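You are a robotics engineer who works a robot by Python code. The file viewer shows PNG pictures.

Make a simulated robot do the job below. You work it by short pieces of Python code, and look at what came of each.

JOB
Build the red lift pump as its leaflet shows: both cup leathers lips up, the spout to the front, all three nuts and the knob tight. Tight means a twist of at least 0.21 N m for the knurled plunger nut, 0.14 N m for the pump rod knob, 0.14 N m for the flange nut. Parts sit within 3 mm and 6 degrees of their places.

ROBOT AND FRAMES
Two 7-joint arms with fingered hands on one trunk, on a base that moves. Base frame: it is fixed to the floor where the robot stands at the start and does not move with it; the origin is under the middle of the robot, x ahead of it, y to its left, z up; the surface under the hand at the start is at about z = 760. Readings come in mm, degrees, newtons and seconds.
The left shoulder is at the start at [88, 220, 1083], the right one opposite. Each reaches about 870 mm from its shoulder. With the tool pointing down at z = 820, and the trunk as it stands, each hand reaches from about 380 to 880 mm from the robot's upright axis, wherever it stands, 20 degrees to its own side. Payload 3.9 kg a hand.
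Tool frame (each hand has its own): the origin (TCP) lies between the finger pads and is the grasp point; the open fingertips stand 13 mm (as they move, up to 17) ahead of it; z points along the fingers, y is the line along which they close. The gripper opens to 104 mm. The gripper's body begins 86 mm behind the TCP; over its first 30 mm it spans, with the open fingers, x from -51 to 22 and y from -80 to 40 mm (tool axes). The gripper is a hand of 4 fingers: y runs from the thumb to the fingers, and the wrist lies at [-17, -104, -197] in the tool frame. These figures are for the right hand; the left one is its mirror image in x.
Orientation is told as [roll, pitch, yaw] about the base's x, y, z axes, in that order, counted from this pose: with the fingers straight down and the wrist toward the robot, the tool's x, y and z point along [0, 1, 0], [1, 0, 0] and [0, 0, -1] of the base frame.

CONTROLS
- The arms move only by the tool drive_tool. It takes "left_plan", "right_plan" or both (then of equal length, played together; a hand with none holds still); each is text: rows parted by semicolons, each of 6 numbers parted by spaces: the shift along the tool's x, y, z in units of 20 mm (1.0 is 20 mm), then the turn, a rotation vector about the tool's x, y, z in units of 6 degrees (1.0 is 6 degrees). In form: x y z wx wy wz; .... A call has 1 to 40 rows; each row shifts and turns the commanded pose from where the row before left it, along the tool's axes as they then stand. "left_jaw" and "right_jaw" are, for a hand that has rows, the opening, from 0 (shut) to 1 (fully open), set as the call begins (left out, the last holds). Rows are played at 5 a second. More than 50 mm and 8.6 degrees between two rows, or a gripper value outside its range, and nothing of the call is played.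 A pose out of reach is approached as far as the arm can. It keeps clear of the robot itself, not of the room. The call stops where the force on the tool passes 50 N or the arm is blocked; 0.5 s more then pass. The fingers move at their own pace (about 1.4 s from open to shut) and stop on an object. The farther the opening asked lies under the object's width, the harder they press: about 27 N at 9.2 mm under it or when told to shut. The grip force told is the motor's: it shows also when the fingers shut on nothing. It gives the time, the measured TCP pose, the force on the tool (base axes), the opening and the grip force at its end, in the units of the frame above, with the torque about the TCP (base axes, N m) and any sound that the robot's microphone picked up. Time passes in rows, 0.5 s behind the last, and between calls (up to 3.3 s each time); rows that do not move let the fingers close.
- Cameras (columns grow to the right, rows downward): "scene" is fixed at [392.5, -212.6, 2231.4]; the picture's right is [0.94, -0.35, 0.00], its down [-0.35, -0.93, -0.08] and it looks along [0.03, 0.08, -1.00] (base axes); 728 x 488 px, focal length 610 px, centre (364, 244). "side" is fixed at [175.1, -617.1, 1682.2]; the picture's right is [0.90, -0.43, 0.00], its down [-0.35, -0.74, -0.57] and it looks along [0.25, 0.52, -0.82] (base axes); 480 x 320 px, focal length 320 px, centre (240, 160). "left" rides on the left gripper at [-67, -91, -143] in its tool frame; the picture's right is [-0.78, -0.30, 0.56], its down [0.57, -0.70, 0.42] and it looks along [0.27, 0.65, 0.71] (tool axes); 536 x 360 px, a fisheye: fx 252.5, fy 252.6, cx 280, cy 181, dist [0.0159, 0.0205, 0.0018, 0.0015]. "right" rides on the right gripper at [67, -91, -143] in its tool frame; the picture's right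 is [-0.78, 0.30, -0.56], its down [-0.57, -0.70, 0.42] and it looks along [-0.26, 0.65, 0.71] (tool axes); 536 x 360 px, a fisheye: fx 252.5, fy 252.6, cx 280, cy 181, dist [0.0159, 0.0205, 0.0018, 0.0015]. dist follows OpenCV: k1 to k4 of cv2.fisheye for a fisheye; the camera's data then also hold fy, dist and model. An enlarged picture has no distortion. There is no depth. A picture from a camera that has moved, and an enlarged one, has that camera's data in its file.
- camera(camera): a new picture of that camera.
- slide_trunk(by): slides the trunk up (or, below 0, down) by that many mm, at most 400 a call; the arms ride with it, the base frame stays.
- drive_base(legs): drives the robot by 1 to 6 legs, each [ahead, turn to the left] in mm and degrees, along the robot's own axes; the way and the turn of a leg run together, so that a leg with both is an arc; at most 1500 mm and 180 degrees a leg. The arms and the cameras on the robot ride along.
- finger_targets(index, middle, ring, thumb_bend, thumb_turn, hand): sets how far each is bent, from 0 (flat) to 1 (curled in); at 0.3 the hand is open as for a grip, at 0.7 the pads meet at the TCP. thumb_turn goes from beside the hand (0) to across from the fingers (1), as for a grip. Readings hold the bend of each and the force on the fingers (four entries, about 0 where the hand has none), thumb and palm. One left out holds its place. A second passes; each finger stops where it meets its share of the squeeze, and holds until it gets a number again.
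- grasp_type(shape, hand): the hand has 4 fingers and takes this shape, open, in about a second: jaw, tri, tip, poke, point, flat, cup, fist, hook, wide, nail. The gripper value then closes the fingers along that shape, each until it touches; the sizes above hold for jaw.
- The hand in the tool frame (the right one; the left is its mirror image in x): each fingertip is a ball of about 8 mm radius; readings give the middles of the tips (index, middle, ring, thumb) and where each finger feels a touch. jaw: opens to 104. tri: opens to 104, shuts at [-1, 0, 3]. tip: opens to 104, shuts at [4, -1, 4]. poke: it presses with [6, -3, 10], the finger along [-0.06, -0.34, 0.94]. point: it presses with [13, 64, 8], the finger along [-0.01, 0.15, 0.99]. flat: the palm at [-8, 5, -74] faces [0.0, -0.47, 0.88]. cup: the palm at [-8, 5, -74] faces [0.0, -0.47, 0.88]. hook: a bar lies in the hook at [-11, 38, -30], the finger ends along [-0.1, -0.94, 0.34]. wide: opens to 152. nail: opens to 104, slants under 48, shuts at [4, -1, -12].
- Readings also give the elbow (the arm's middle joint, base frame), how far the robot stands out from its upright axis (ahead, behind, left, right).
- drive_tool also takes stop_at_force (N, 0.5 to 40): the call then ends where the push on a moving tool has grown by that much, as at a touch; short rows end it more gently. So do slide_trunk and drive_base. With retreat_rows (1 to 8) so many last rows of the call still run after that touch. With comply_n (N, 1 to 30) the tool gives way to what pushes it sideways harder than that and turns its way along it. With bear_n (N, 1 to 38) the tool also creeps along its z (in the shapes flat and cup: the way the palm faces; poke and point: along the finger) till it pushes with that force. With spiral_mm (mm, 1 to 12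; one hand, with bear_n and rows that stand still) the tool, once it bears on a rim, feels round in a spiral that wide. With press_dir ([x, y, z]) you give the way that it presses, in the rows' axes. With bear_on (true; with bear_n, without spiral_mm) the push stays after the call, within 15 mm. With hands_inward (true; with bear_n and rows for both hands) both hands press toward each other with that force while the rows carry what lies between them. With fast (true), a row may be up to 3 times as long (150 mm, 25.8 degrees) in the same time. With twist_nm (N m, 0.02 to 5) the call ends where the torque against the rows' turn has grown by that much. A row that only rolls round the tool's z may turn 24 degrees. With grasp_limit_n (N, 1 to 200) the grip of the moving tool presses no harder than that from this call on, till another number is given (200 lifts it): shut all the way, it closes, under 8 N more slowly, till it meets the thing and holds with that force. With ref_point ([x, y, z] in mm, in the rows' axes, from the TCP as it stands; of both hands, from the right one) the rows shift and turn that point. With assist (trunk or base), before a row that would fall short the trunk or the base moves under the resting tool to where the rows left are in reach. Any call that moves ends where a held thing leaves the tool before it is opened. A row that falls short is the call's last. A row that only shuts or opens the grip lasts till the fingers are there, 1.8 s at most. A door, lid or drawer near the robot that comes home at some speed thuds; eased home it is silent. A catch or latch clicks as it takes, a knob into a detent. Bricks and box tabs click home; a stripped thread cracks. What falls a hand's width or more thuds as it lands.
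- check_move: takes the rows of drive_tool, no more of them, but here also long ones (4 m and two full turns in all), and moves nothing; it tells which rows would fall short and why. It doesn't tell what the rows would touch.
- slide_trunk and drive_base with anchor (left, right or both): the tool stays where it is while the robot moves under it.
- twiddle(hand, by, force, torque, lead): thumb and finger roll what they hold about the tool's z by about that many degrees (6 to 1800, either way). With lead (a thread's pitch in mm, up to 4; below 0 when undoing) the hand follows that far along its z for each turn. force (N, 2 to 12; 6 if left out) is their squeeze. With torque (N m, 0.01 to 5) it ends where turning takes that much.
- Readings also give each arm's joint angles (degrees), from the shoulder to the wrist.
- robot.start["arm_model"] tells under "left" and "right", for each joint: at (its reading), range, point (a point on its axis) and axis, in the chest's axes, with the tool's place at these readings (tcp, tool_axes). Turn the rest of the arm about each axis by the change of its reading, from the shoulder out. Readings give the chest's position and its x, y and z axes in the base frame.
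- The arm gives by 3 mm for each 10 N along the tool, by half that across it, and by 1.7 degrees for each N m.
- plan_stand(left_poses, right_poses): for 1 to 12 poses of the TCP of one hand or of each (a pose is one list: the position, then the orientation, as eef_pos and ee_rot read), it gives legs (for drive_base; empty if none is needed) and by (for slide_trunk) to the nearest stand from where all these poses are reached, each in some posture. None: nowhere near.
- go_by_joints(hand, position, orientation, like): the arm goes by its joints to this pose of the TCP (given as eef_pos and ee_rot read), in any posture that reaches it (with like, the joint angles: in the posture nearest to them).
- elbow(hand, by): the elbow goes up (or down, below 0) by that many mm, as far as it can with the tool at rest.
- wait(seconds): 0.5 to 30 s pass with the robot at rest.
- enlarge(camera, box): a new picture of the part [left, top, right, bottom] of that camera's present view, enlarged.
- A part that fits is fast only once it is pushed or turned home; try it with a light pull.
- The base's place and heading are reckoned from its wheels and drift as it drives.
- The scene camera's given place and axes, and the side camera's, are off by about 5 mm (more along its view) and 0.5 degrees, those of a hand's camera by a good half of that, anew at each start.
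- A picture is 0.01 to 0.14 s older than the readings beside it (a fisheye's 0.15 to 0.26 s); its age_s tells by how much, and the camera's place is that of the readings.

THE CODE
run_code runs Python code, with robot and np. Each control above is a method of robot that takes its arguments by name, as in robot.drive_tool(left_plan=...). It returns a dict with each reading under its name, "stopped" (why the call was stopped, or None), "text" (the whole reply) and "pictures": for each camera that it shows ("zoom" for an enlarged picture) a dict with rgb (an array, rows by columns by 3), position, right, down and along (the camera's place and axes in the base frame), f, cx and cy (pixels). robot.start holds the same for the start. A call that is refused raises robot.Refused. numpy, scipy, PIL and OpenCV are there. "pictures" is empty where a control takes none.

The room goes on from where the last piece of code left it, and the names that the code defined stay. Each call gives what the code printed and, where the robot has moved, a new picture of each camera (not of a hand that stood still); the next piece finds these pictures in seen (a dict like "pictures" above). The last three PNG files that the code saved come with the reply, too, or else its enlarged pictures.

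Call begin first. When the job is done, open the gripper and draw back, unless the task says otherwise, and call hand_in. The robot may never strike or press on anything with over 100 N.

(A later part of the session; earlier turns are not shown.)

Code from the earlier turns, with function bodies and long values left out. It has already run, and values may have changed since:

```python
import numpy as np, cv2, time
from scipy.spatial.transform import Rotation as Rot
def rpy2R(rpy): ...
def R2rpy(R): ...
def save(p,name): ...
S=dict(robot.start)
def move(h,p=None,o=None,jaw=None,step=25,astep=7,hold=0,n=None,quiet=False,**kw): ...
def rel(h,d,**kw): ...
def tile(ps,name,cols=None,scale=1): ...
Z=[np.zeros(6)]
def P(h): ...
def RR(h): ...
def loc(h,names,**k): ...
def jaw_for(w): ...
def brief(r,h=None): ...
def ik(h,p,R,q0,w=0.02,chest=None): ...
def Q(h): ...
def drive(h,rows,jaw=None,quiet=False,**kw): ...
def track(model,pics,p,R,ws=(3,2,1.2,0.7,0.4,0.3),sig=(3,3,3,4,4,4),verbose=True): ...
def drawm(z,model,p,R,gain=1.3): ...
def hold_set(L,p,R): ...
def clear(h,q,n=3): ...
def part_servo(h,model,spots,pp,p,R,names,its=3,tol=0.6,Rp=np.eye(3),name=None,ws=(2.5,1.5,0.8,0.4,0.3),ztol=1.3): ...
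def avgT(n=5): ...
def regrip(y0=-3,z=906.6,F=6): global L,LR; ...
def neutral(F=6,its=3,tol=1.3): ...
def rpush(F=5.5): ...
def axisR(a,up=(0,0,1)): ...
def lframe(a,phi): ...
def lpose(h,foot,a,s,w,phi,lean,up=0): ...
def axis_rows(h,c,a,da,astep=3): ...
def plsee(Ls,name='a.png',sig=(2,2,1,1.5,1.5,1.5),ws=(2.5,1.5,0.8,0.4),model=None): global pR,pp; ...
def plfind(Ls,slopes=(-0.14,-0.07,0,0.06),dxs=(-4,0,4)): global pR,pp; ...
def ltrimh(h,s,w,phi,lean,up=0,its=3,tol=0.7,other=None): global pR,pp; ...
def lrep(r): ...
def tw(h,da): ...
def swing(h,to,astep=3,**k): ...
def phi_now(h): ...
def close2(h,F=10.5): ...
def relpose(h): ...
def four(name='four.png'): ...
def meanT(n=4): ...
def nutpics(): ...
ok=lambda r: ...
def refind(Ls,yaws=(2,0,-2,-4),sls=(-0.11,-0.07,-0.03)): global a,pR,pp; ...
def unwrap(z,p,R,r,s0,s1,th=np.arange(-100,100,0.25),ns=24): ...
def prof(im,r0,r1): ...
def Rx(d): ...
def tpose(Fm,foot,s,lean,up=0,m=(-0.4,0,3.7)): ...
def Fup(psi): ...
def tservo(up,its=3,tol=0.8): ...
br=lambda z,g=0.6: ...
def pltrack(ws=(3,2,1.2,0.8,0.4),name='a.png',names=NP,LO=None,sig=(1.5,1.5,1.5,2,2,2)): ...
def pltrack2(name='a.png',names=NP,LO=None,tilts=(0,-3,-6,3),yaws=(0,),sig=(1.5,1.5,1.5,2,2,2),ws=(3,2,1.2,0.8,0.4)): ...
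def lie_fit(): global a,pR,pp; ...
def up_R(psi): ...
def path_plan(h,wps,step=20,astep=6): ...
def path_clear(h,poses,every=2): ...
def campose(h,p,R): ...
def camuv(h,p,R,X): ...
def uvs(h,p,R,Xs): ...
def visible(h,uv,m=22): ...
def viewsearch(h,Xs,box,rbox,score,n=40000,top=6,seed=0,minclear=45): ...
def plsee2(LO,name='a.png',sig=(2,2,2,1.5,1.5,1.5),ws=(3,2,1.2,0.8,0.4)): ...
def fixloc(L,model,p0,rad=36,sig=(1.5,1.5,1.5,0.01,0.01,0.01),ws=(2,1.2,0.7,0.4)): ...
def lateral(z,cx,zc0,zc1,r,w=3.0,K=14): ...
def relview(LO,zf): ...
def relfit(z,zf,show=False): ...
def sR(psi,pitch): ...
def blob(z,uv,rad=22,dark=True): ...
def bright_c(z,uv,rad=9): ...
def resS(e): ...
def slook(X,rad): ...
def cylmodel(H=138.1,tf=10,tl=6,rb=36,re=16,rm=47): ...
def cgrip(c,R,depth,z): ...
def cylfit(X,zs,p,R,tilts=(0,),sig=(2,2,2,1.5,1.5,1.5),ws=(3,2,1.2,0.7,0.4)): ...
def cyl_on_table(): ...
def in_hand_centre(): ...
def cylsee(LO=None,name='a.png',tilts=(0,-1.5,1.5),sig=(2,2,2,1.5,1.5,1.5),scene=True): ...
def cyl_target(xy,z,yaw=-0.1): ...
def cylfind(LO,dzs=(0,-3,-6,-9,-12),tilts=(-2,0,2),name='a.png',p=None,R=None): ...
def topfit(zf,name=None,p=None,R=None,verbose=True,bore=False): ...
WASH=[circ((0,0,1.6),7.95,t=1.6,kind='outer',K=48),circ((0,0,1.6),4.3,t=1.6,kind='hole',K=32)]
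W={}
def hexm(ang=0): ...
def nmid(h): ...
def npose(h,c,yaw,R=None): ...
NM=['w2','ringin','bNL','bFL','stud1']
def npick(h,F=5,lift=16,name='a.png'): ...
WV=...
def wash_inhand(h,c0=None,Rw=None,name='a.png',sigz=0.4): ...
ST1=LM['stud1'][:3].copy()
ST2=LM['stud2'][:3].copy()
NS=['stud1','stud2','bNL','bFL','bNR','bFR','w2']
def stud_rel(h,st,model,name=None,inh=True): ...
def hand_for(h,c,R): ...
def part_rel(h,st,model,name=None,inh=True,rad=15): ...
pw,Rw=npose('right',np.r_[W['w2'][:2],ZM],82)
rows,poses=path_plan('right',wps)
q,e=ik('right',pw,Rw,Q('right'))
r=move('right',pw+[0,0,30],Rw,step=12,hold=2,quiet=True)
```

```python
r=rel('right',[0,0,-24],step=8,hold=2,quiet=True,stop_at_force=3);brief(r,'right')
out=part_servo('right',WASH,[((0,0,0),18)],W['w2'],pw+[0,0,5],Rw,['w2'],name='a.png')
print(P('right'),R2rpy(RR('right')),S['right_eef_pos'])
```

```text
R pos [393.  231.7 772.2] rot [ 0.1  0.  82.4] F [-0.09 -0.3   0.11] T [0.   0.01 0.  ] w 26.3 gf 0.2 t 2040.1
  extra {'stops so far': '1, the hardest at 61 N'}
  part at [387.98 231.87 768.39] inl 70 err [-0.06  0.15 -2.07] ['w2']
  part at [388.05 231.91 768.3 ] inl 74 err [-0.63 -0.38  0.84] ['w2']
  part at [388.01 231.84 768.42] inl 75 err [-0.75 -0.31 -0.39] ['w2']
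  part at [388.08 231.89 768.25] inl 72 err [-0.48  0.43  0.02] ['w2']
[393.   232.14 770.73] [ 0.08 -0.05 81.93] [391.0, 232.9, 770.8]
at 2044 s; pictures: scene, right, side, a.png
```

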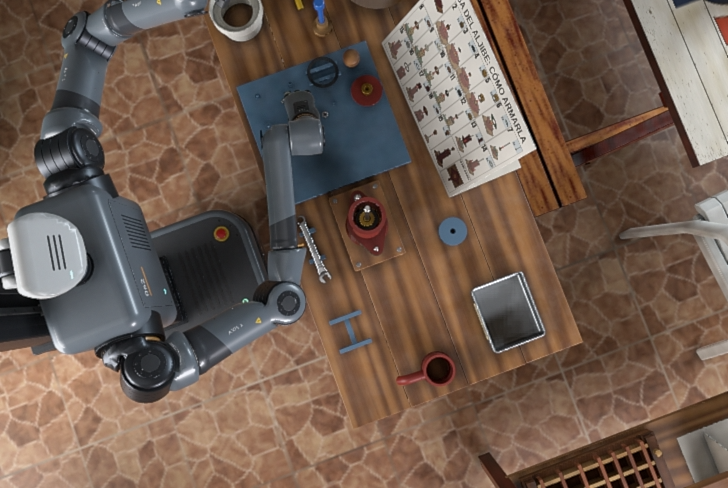

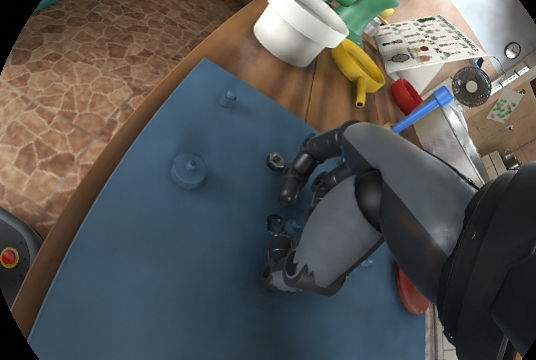

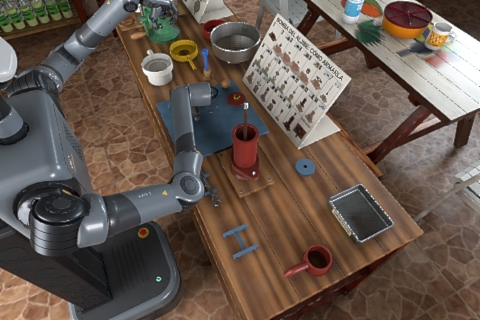

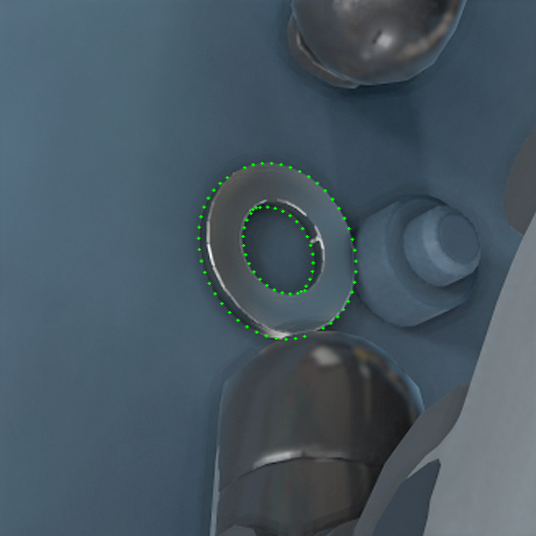

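```python
X,z2=npick('right',name='a.png')
X,q,Rq=wash_inhand('right',name='b.png')
```

```text
R pos [392.  233.5 765.4] rot [ 0.1  0.  81.9] F [-0.17 -0.55  1.59] T [-0.01  0.    0.01] w 26.3 gf 0.1 t 2046.3
   touch [[10.2, 17.7, -4.4], None, None, [5.5, -17.2, -4.1]] ff [0.6, 0.0, 0.0, 0.1, 2.1]
  extra {'stops so far': '1, the hardest at 61 N'}
R pos [391.4 232.8 765.5] rot [ 0.1  0.  81.9] F [0.19 0.41 3.45] T [ 0.03  0.03 -0.04] w 8.5 gf 5.0 t 2048.8
   touch [[3.6, 5.4, -3.8], None, None, [4.2, -10.9, -4.5]] ff [5.6, 0.1, 0.0, 0.1, 6.9]
  extra {'stops so far': '1, the hardest at 61 N'}
[[7.9, 10.0, -10.6], [1.2, -15.8, -13.1]]
R pos [392.7 231.9 779.6] rot [ 0.1  0.  81.9] F [ 0.11 -0.05 -0.12] T [0.   0.01 0.  ] w 8.1 gf 4.8 t 2050.2
   touch [[2.9, 5.4, -4.0], None, None, [3.0, -11.0, -4.8]] ff [4.3, 0.0, 0.1, 0.0, 4.3]
  extra {'stops so far': '1, the hardest at 61 N'}
[[7.9, 10.0, -10.6], [0.2, -15.7, -12.9]]
   109 [ 4.51 -4.13 -3.14] tilt [-0.11 -1.32]
   104 [ 4.56 -4.25 -3.29] tilt [ 0.27 -1.65]
   99 [ 4.34 -3.99 -3.38] tilt [3.1  3.22]
at 2051 s; pictures: scene, right, side, a.png, b.png
```

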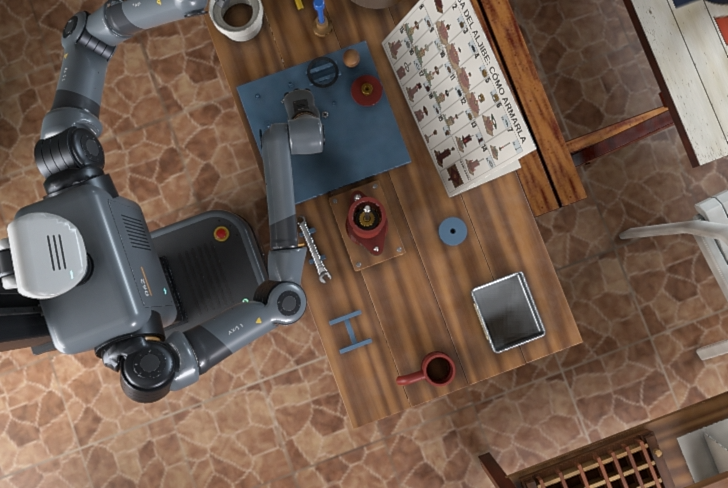

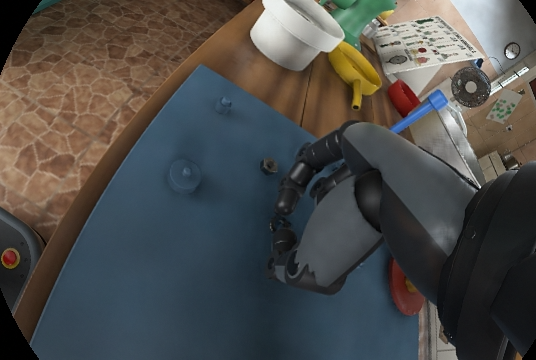

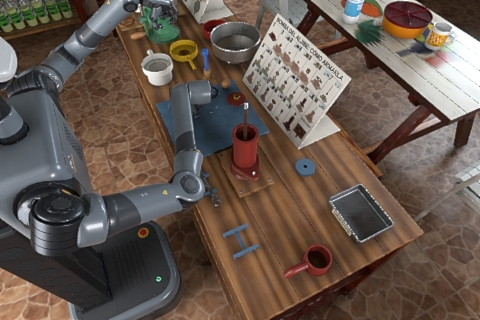

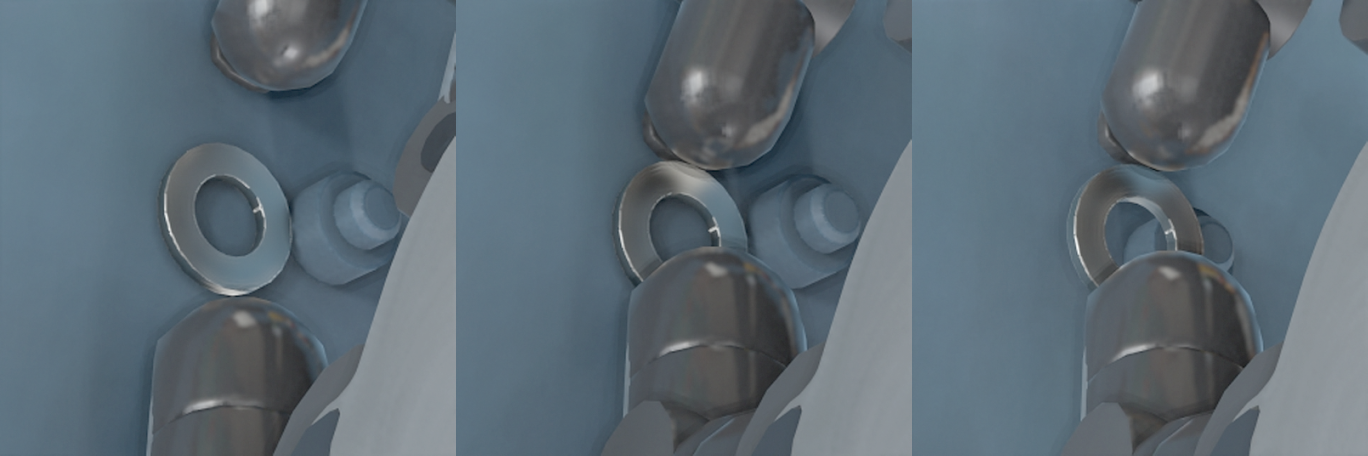

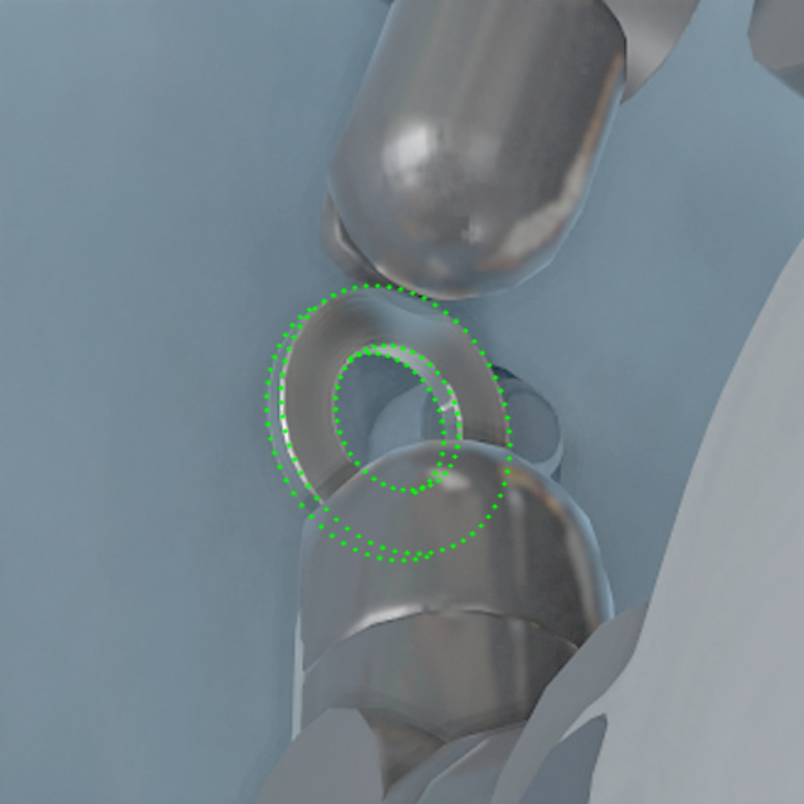

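```python
NS=[n for n in NS if n!='w2'];NM=[n for n in NM if n!='w2']
print(Rx(2))
R2=Rx(2)@rpy2R([0,0,0])
ph=hand_for('right',ST2+[0,0,15],R2);print(ph)
wps=[(P('right')+[0,0,30],Rw),(pw+[-15,-30,70],Rw),([325,60,880],Rw),([320,-130,900],rpy2R([0,0,82])),([360,-240,900],rpy2R([0,0,45]))]
rows,poses=path_plan('right',wps)
print(len(rows));path_clear('right',poses,4)
```

```text
[[ 1.    0.    0.  ]
 [ 0.    1.   -0.03]
 [ 0.    0.03  1.  ]]
[ 459.1  -142.29  848.44]
30
0 [ 64.   7. -60.  79.  64. -62.  -7.] 0.0 [(71, 'fore', 'cyl'), (79, 'palm', 'table')]
4 [ 63.  14. -57.  91.  65. -68.  -3.] 0.0 [(74, 'fore', 'cyl'), (95, 'fore', 'rod')]
8 [ 57.  26. -52. 109.  66. -73.  -1.] 0.0 [(81, 'wrist', 'rod'), (83, 'fore', 'cyl')]
12 [ 51.  37. -45. 123.  71. -76.  -0.] 0.0 [(68, 'neck', 'cyl'), (70, 'wrist', 'rod')]
16 [ 43.  48. -36. 130.  80. -78.  -7.] 0.0 [(58, 'palm', 'cyl'), (62, 'neck', 'cyl')]
20 [ 34.  58. -23. 132.  90. -79. -16.] 0.0 [(48, 'palm', 'cyl'), (75, 'palm', 'rod')]
24 [ 23.  66. -11. 133.  92. -77. -15.] 0.0 [(61, 'palm', 'cyl'), (88, 'palm', 'rod')]
28 [ 12.  70.  -2. 133.  84. -73.  -2.] 0.0 [(96, 'palm', 'cyl'), (125, 'palm', 'rod')]
29 [ 10.  71.  -0. 133.  82. -72.   1.] 0.0 [(109, 'palm', 'cyl'), (138, 'palm', 'rod')]
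at 2051 s; pictures: none, as the robot has not moved
```

```python
r=drive('right',rows,quiet=True);brief(r,'right');print(Q('right'),S['right_elbow'],clear('right',Q('right'),3))
wps=[([440,-230,880],rpy2R([0,0,10])),(ph+[0,-45,10],R2)]
rows,poses=path_plan('right',wps,step=15)
path_clear('right',poses,3)
q,e=ik('right',ph,R2,Q('right'));print(q,e,clear('right',q,5))
```

```text
R pos [ 361.7 -240.5  900. ] rot [ 0.2 -0.2 45. ] F [ 0.2 -0.1  0.2] T [-0.02  0.04  0.01] w 8.1 gf 4.9 t 2057.2
   touch [[4.3, 5.0, -5.0], None, None, [2.6, -9.6, -5.5]] ff [4.7, 0.1, 0.0, 0.0, 4.8]
  extra {'stops so far': '1, the hardest at 61 N'}
[ 10.   73.2  -1.  132.3  83.3 -70.3   0.8] [8.2, -496.0, 995.7] [(109, 'palm', 'cyl'), (139, 'palm', 'rod'), (153, 'palm', 's2')]
0 [ 12.  73.  -5. 132.  77. -70.   8.] 0.0 [(103, 'palm', 'cyl'), (134, 'palm', 'rod')]
3 [ 21.  68. -17. 129.  60. -73.  29.] 0.0 [(93, 'palm', 'cyl'), (125, 'palm', 'rod')]
6 [ 28.  62. -26. 124.  46. -78.  45.] 0.0 [(81, 'palm', 'cyl'), (97, 'cam', 'cyl')]
9 [ 33.  55. -33. 121.  38. -82.  55.] 0.0 [(53, 'palm', 'cyl'), (55, 'cam', 'cyl')]
[ 33.09  43.33 -34.46 118.75  29.44 -88.02  54.06] 0.019998786630008317 [(8, 'palm', 'cyl'), (26, 'neck', 'cyl'), (38, 'cam', 'cyl'), (43, 'palm', 'rod'), (56, 'cam', 'rod')]
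at 2057 s; pictures: scene, right, side
```

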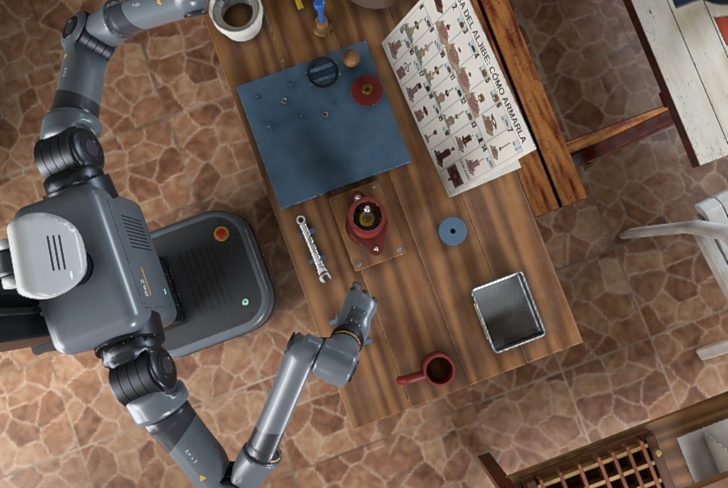

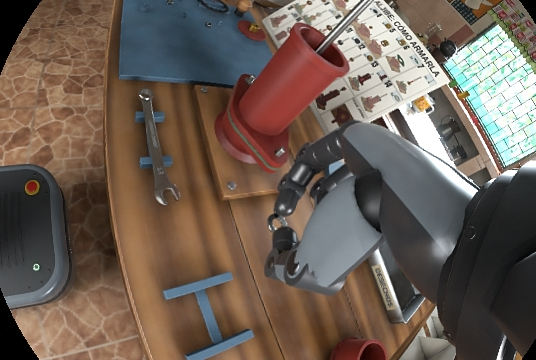

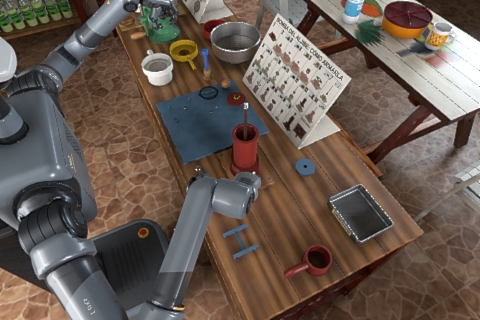

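```python
r=drive('right',rows,quiet=True);brief(r,'right')
X,q,Rq=wash_inhand('right',Rw=Rw.T@np.eye(3),name='b.png')
ph=hand_for('right',ST2+[0,0,15],R2)
r=move('right',ph,R2,step=8,hold=2,quiet=True,stop_at_force=2.5);brief(r,'right')
L,e,n1=stud_rel('right',ST2,WV,name='a.png')
```

```text
R pos [ 459.  -188.7  857.6] rot [ 1.8 -0.1  0. ] F [0.4 1.1 0.1] T [ 0.   -0.02 -0.01] w 7.2 gf 5.2 t 2059.6
   touch [[4.1, 3.3, -5.1], None, None, [2.3, -11.0, -3.9]] ff [4.4, 0.0, 0.1, 0.0, 4.5]
  extra {'stops so far': '1, the hardest at 61 N'}
   97 [ 5.75 -4.07 -3.39] tilt [  9.77 -12.24]
   76 [ 5.13 -3.86 -3.39] tilt [ 5.11 11.86]
   71 [ 4.89 -3.08 -4.11] tilt [ 5.03 21.18]
R pos [ 457.9 -143.5  848.8] rot [1.8 0.3 0.1] F [-0.37  0.01 -0.1 ] T [ 0.02  0.02 -0.03] w 6.1 gf 5.8 t 2062.7
   touch [[4.9, 4.1, -4.0], None, None, [1.7, -10.8, -4.0]] ff [4.3, 0.1, 0.0, 0.1, 4.3]
  extra {'stops so far': '1, the hardest at 61 N'}
  stud [ 455.08 -138.01  836.62] 24 part [ 453.98 -137.44  851.9 ] tilt [15.3 -9.9] 84 err [-1.1   0.58 15.28] ['stud1', 'stud2', 'bNL', 'bFL', 'bNR', 'bFR']
at 2063 s; pictures: scene, right, side, b.png, a.png
```

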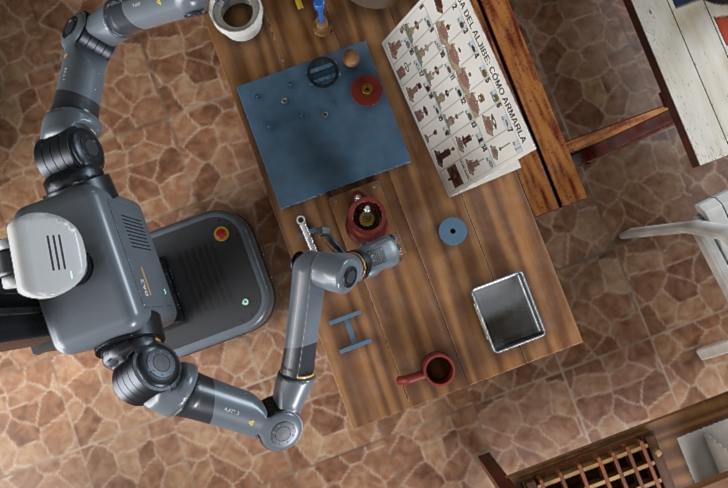

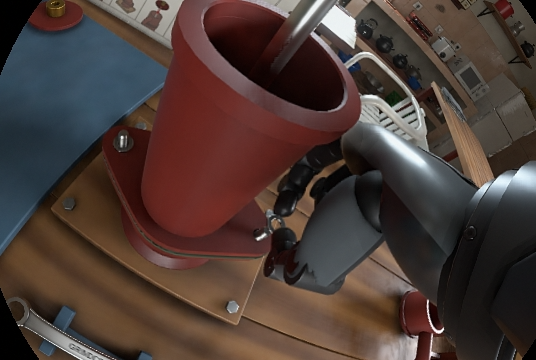

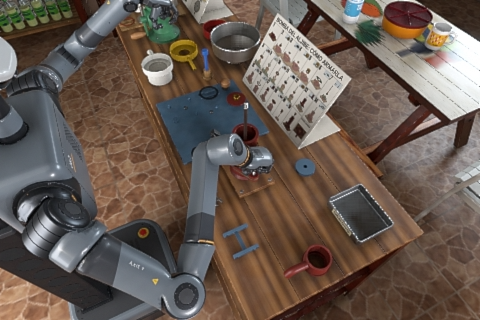

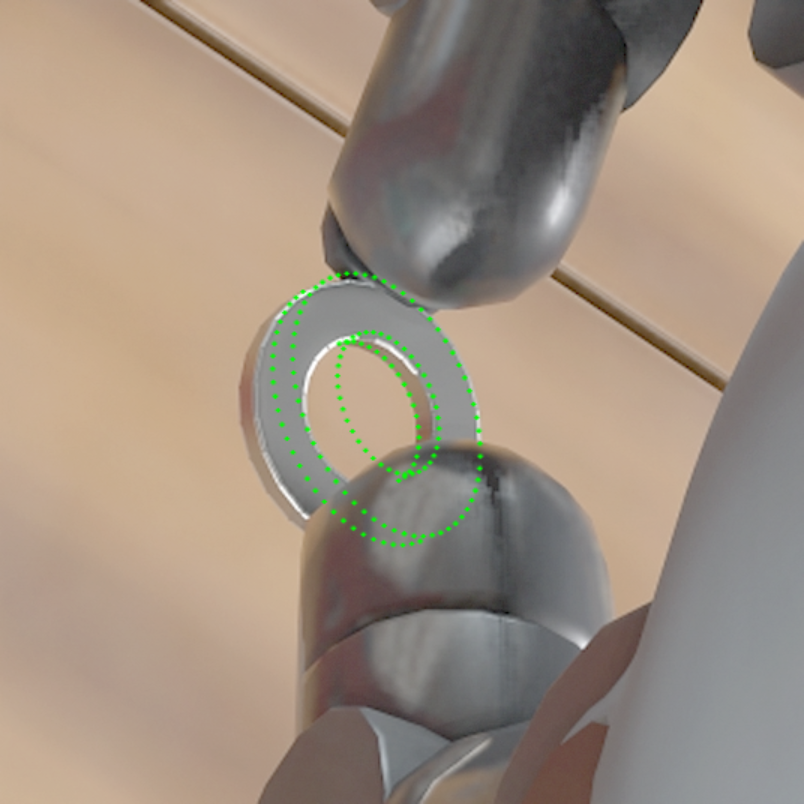

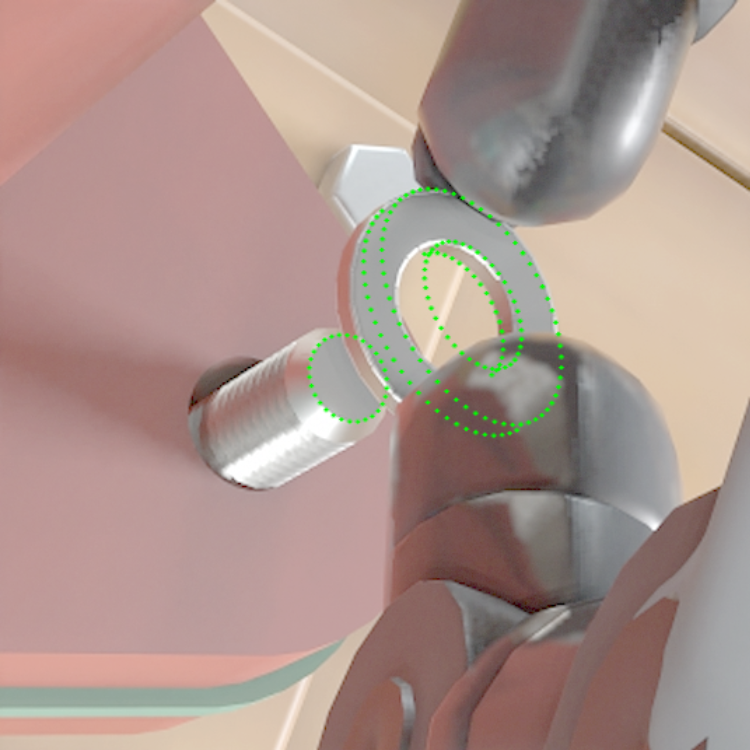

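```python
r=drive('right',Z*1,grasp_limit_n=2.5,quiet=True);brief(r,'right')
def wfit(h,L,z,xs,Rn):
    res=[]
    for x in xs:
      for t in(-8,0,8):
        D=Rot.from_rotvec(L.R[:,1]*np.radians(t)).as_matrix()
        q,Rq=track(WV,[z],L.p+L.R@[x,-3.8,-3.3],D@Rn,sig=(2,2,0.3,5,5,0.01),ws=(1.0,0.6,0.35,0.22),verbose=False);res.append((LASTINL,q,Rq))
    res.sort(key=lambda x:-x[0])
    for n,q,Rq in res[:3]: print('  ',n,L.R.T@(q-L.p),'tilt',Rq[:2,2]*57.3)
    hold_set(L,res[0][1],res[0][2]);return res[0]
L=loc('right',NS,verbose=False);z=L.look(ST2+[0,0,10],17)
n,q,Rq=wfit('right',L,z,(5.5,7,8.5),Rx(2))
im1=drawm(br(z,0.6),WV,q,Rq)
e=ST2+[0,0,2.8]-q;print('move',e)
if n>=85 and np.abs(e[:2]).max()<5 and S['right_gripper_width']>3:
    r=rel('right',e,step=6,hold=1,quiet=True,stop_at_force=2);brief(r,'right')
    L,e=part_rel('right',ST2,WV,name='a.png')
save(im1,'b.png')
```

```text
R pos [ 457.8 -143.7  848.9] rot [1.9 0.3 0. ] F [-0.01 -0.12 -0.23] T [0.01 0.   0.  ] w 6.4 gf 3.2 t 2063.8
   touch [[4.1, 4.2, -4.1], None, None, [3.0, -11.5, -4.1]] ff [3.8, 0.1, 0.0, 0.0, 3.8]
  extra {'stops so far': '1, the hardest at 61 N'}
   113 [ 7.   -4.53 -2.93] tilt [ 3.26 -4.46]
   110 [ 6.82 -4.56 -2.89] tilt [ 2.05 -3.39]
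   99 [ 6.47 -4.58 -3.23] tilt [0.82 3.45]
move [  1.28  -1.04 -11.93]
R pos [ 459.1 -145.3  835.6] rot [1.9 0.3 0. ] F [0.2 0.3 0. ] T [-0.02  0.   -0.01] w 6.2 gf 2.3 t 2065.6
   touch [[4.1, 4.2, -4.6], None, None, [2.8, -10.8, -4.6]] ff [2.8, 0.1, 0.1, 0.0, 2.9]
  extra {'stops so far': '1, the hardest at 61 N'}
  part [ 454.62 -138.59  839.5 ] tilt [ 1.5 -3.4] 116 err [-0.35 -0.7   2.77] ['stud1', 'bNL', 'bFL', 'bNR']
at 2066 s; pictures: scene, right, side, a.png, b.png
```

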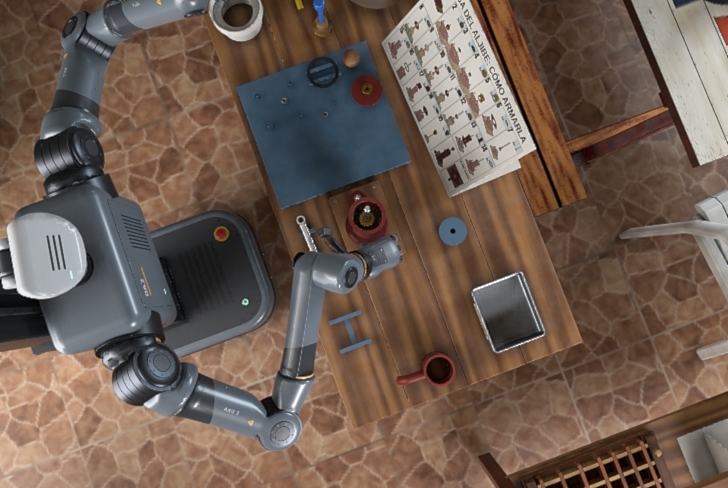

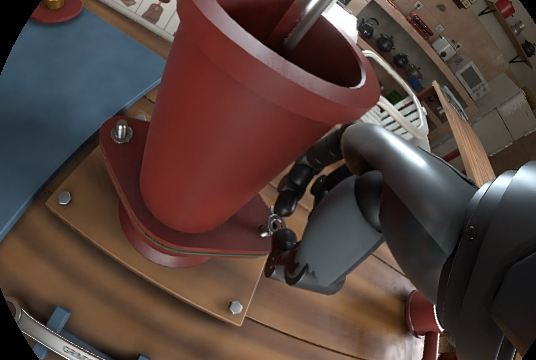

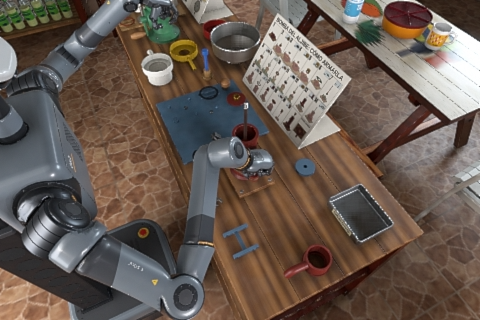

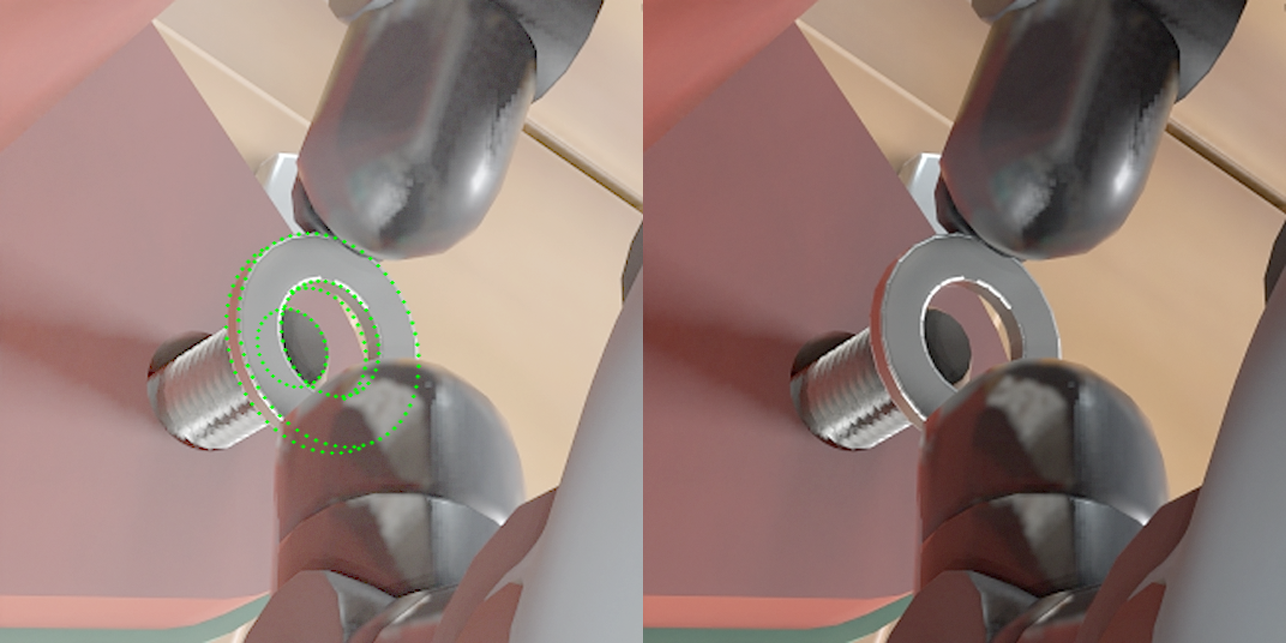

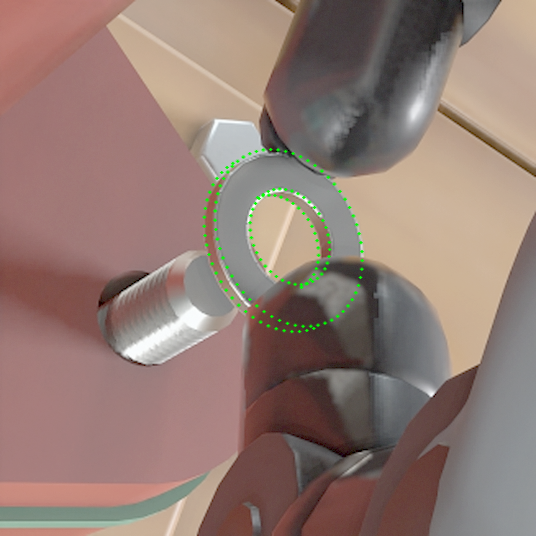

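```python
r=rel('right',[0.3,0.6,-1.0],step=6,hold=1,quiet=True,stop_at_force=2);brief(r,'right')
L,e=part_rel('right',ST2,WV,name='b.png')
if np.hypot(*e[:2])>0.6:
    r=rel('right',[-e[0]*0.8,-e[1]*0.8,0],step=6,hold=1,quiet=True,stop_at_force=2);brief(r,'right')
    L,e=part_rel('right',ST2,WV,name='b.png')
if np.hypot(*e[:2])<0.75:
    r=rel('right',[-e[0]*0.5,-e[1]*0.5,-e[2]-4],step=2,hold=1,quiet=True,stop_at_force=2);brief(r,'right');print(r['stopped'])
    L,e=part_rel('right',ST2,WV,name='a.png')
```

```text
R pos [ 458.9 -143.5  835.2] rot [1.9 0.3 0. ] F [-0.1  0.   0.2] T [-0.04  0.01 -0.01] w 6.2 gf 2.8 t 2066.6
   touch [[3.5, 4.0, -4.2], None, None, [2.6, -11.0, -3.8]] ff [2.9, 0.0, 0.1, 0.0, 2.9]
  extra {'stops so far': '1, the hardest at 61 N'}
  part [ 455.25 -137.36  838.34] tilt [-0.5 -3.4] 122 err [0.27 0.53 1.61] ['stud1', 'bNL', 'bFL', 'bNR']
R pos [ 460.3 -143.9  829.6] rot [1.9 0.3 0.1] F [0.  0.7 0.7] T [-0.01  0.01  0.01] w 6.3 gf 2.2 t 2068.1
   touch [[5.5, 4.1, -3.8], None, None, [2.8, -10.9, -4.0]] ff [2.6, 0.1, 0.1, 0.0, 3.1]
  extra {'stops so far': '1, the hardest at 61 N'}
None
  part [ 455.44 -138.15  833.43] tilt [-0.5 -7.3] 109 err [ 0.47 -0.26 -3.31] ['stud1', 'bNL', 'bFL', 'bNR']
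at 2069 s; pictures: scene, right, side, b.png, a.png
```

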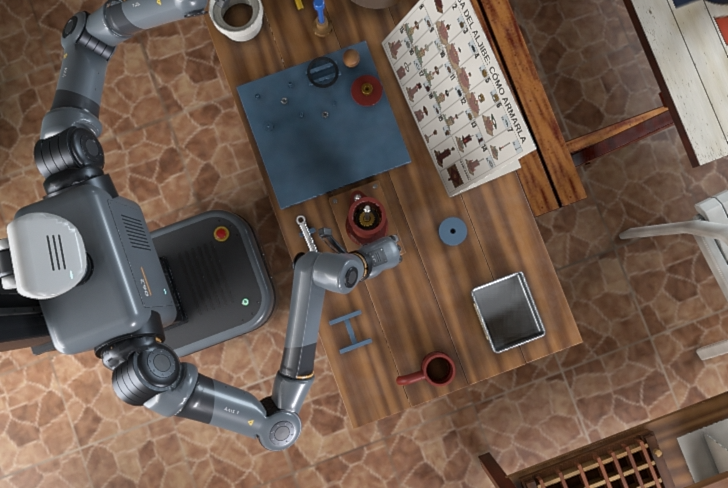

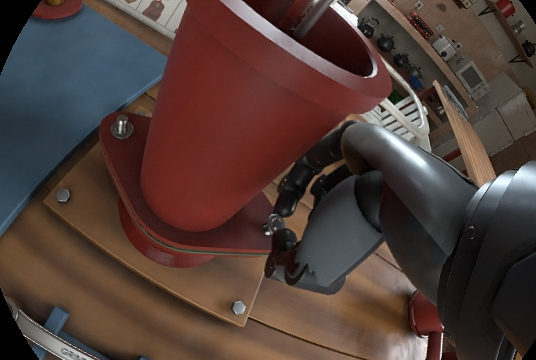

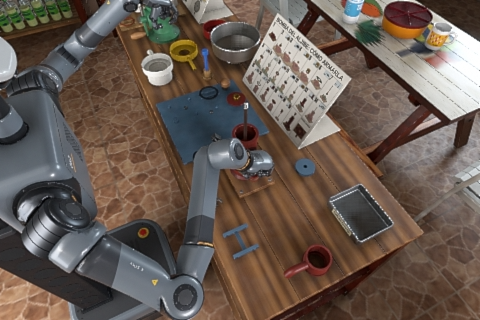

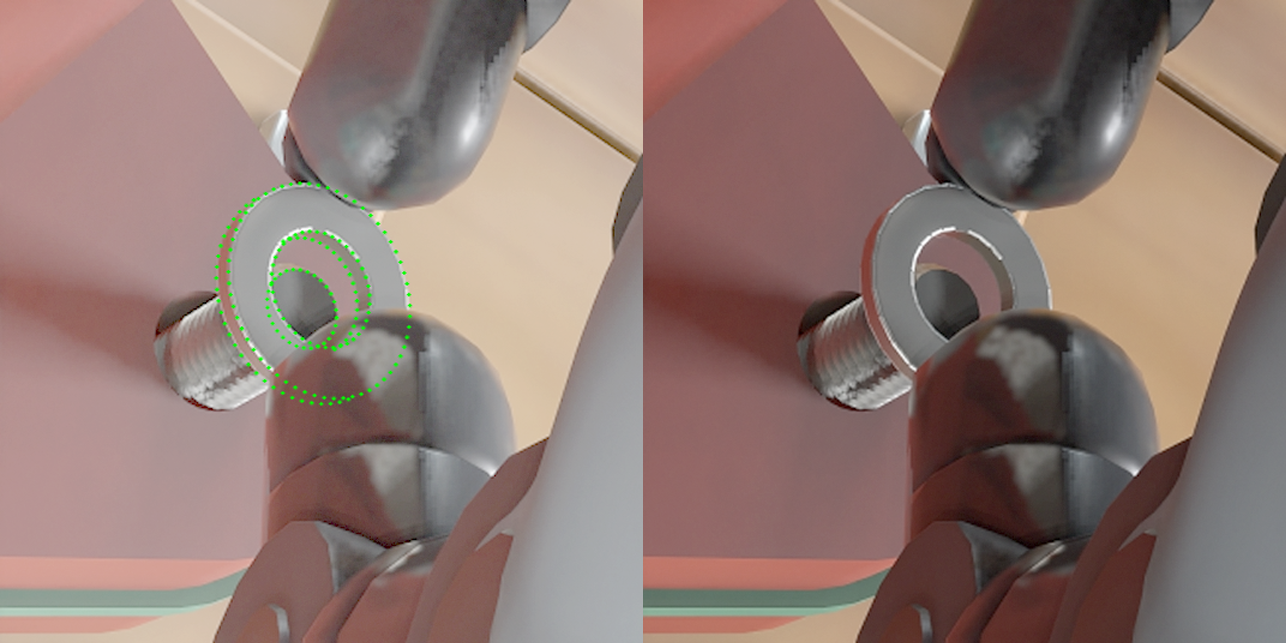

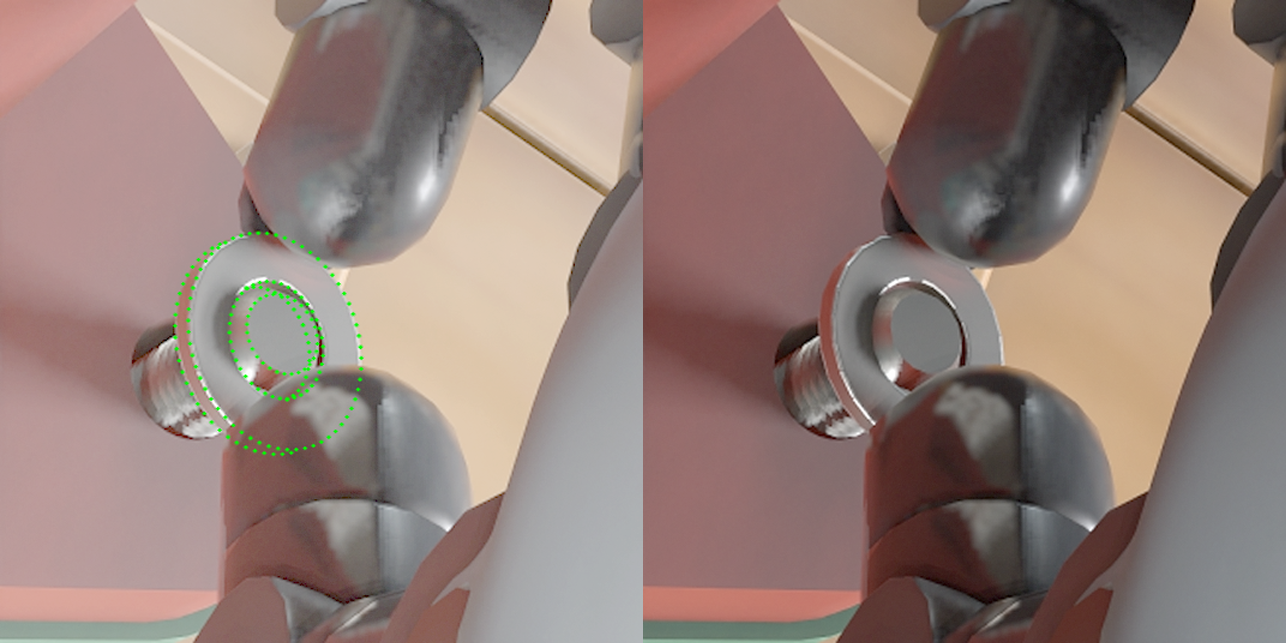

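```python
r=rel('right',[-0.3,0.3,-4.5],step=1.5,hold=1,quiet=True,stop_at_force=2);brief(r,'right');print(r['stopped'])
L,e=part_rel('right',ST2,WV,name='b.png')
r=drive('right',Z*5,jaw=jaw_for(24),grasp_limit_n=200,quiet=True);brief(r,'right')
r=rel('right',[0,0,16],step=8,hold=1,quiet=True,stop_at_force=3);brief(r,'right')
r=rel('right',[0,-25,6],step=10,hold=2,quiet=True,stop_at_force=3);brief(r,'right')
L=loc('right',NS,verbose=False);z=L.look(ST2+[0,0,-8],18)
q,Rq=track(WV,[z],np.r_[ST2[:2],823.4],np.eye(3),sig=(0.5,0.5,1.5,3,3,0.01),ws=(1.0,0.6,0.35,0.22),verbose=False);print(q,Rq[:2,2]*57.3,LASTINL)
z1=L.look(ST1+[0,0,-8],18)
q1,Rq1=track(WV,[z1],np.r_[ST1[:2],823.4],np.eye(3),sig=(0.5,0.5,1.5,3,3,0.01),ws=(1.0,0.6,0.35,0.22),verbose=False);print(q1,Rq1[:2,2]*57.3,LASTINL)
tile([drawm(br(z,0.6),WV,q,Rq),drawm(br(z1,0.6),WV,q1,Rq1)],'a.png',2,1.1)
```

```text
R pos [ 459.9 -144.8  825.6] rot [1.9 0.3 0. ] F [-0.8 -0.8  1.3] T [ 0.01 -0.02 -0.01] w 7.5 gf 3.0 t 2069.8
   touch [[4.5, 4.0, -5.7], None, None, [3.1, -10.7, -4.9]] ff [1.9, 0.1, 0.0, 0.1, 3.2]
  extra {'stops so far': '1, the hardest at 61 N'}
None
  part [ 455.62 -138.04  828.84] tilt [ 1.5 -4.4] 86 err [ 0.65 -0.15 -7.89] ['stud1', 'bNL', 'bFL', 'bNR']
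R pos [ 460.3 -144.7  825.5] rot [1.9 0.3 0. ] F [-0.2  -0.06 -0.02] T [-0.01 -0.01 -0.02] w 24.6 gf 0.1 t 2072.3
  extra {'stops so far': '1, the hardest at 61 N'}
R pos [ 460.8 -142.4  840.4] rot [1.9 0.3 0. ] F [-0.1  0.5  0.2] T [-0.01  0.03 -0.03] w 24.6 gf 0.1 t 2073.4
  extra {'stops so far': '1, the hardest at 61 N'}
R pos [ 462.2 -167.8  846.9] rot [1.9 0.3 0.1] F [-0.01 -0.15  0.23] T [ 0.    0.03 -0.04] w 24.6 gf 0.1 t 2075.0
  extra {'stops so far': '1, the hardest at 61 N'}
[ 454.81 -137.93  823.46] [-1.26  0.24] 118
[455.01 -10.57 823.66] [-0.97 -0.15] 124
at 2076 s; pictures: scene, right, side, b.png, a.png
```

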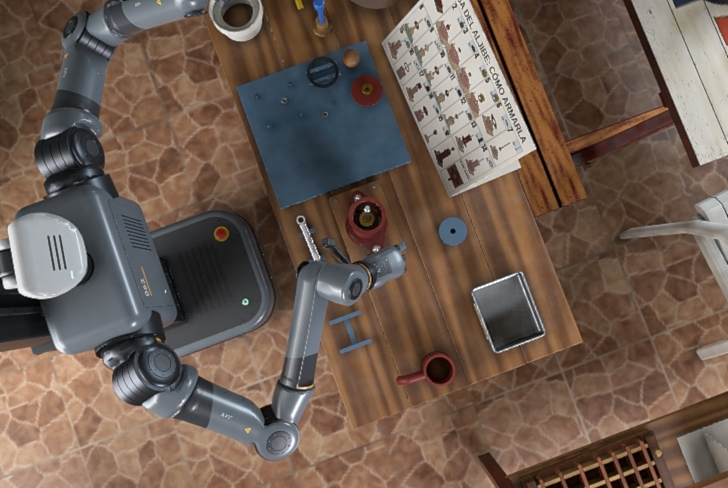

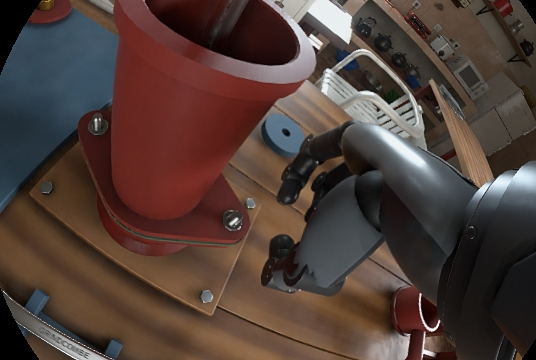

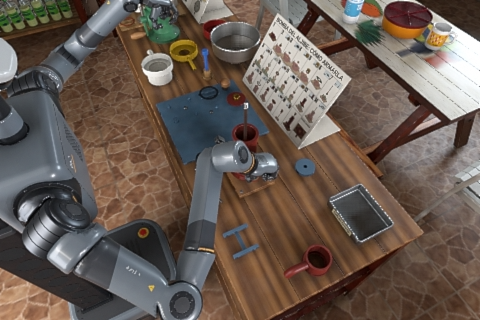

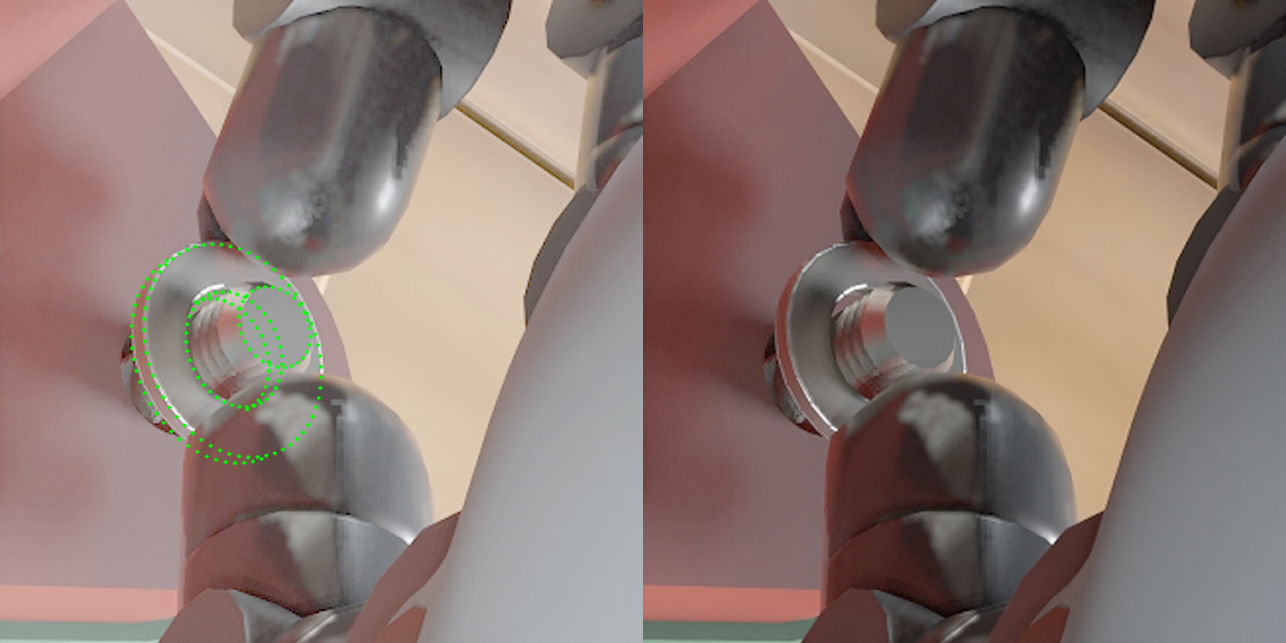

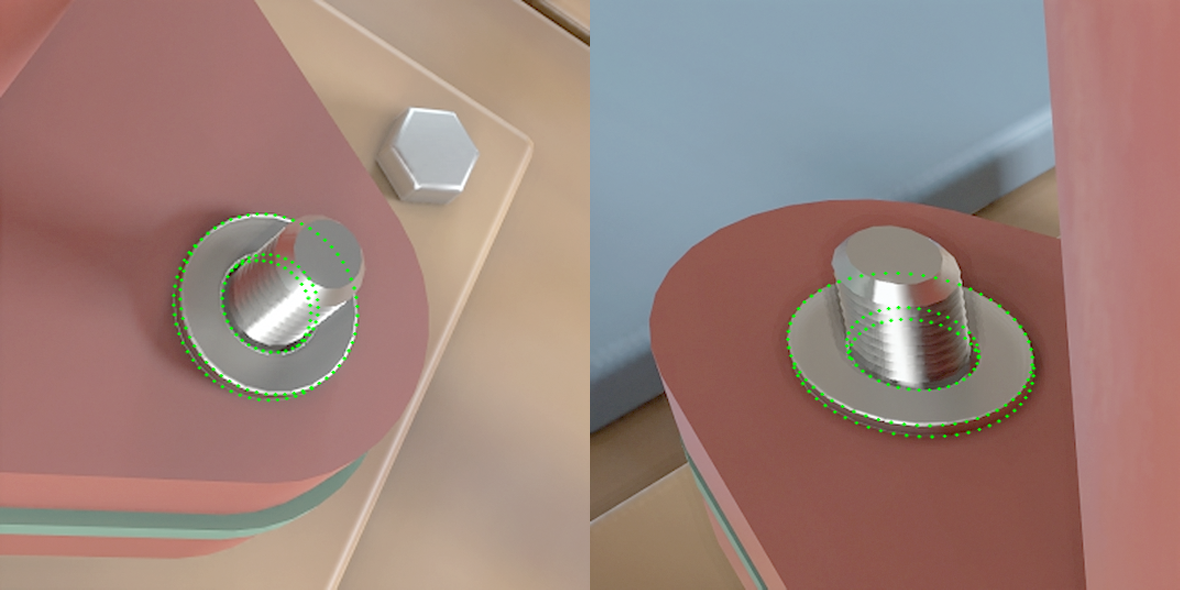

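```python
r=rel('right',[-10,-90,40],step=15,quiet=True);brief(r,'right')
r=robot.enlarge(camera='left',box=[380,0,536,105]);save(np.asarray(r['pictures']['zoom']['rgb']),'a.png')
z1=slook(W['n1']+[0,0,6],14);z2=slook(W['n2']+[0,0,6],14)
tile([br(z1,0.7),br(z2,0.7)],'b.png',2,1)
```

```text
R pos [ 450.9 -260.3  886.7] rot [1.9 0.3 0.1] F [ 0.5  0.6 -0.4] T [ 0.   -0.02 -0.04] w 24.6 gf 0.1 t 2077.4
  extra {'stops so far': '1, the hardest at 61 N'}
at 2078 s; pictures: scene, right, side, a.png, b.png
```

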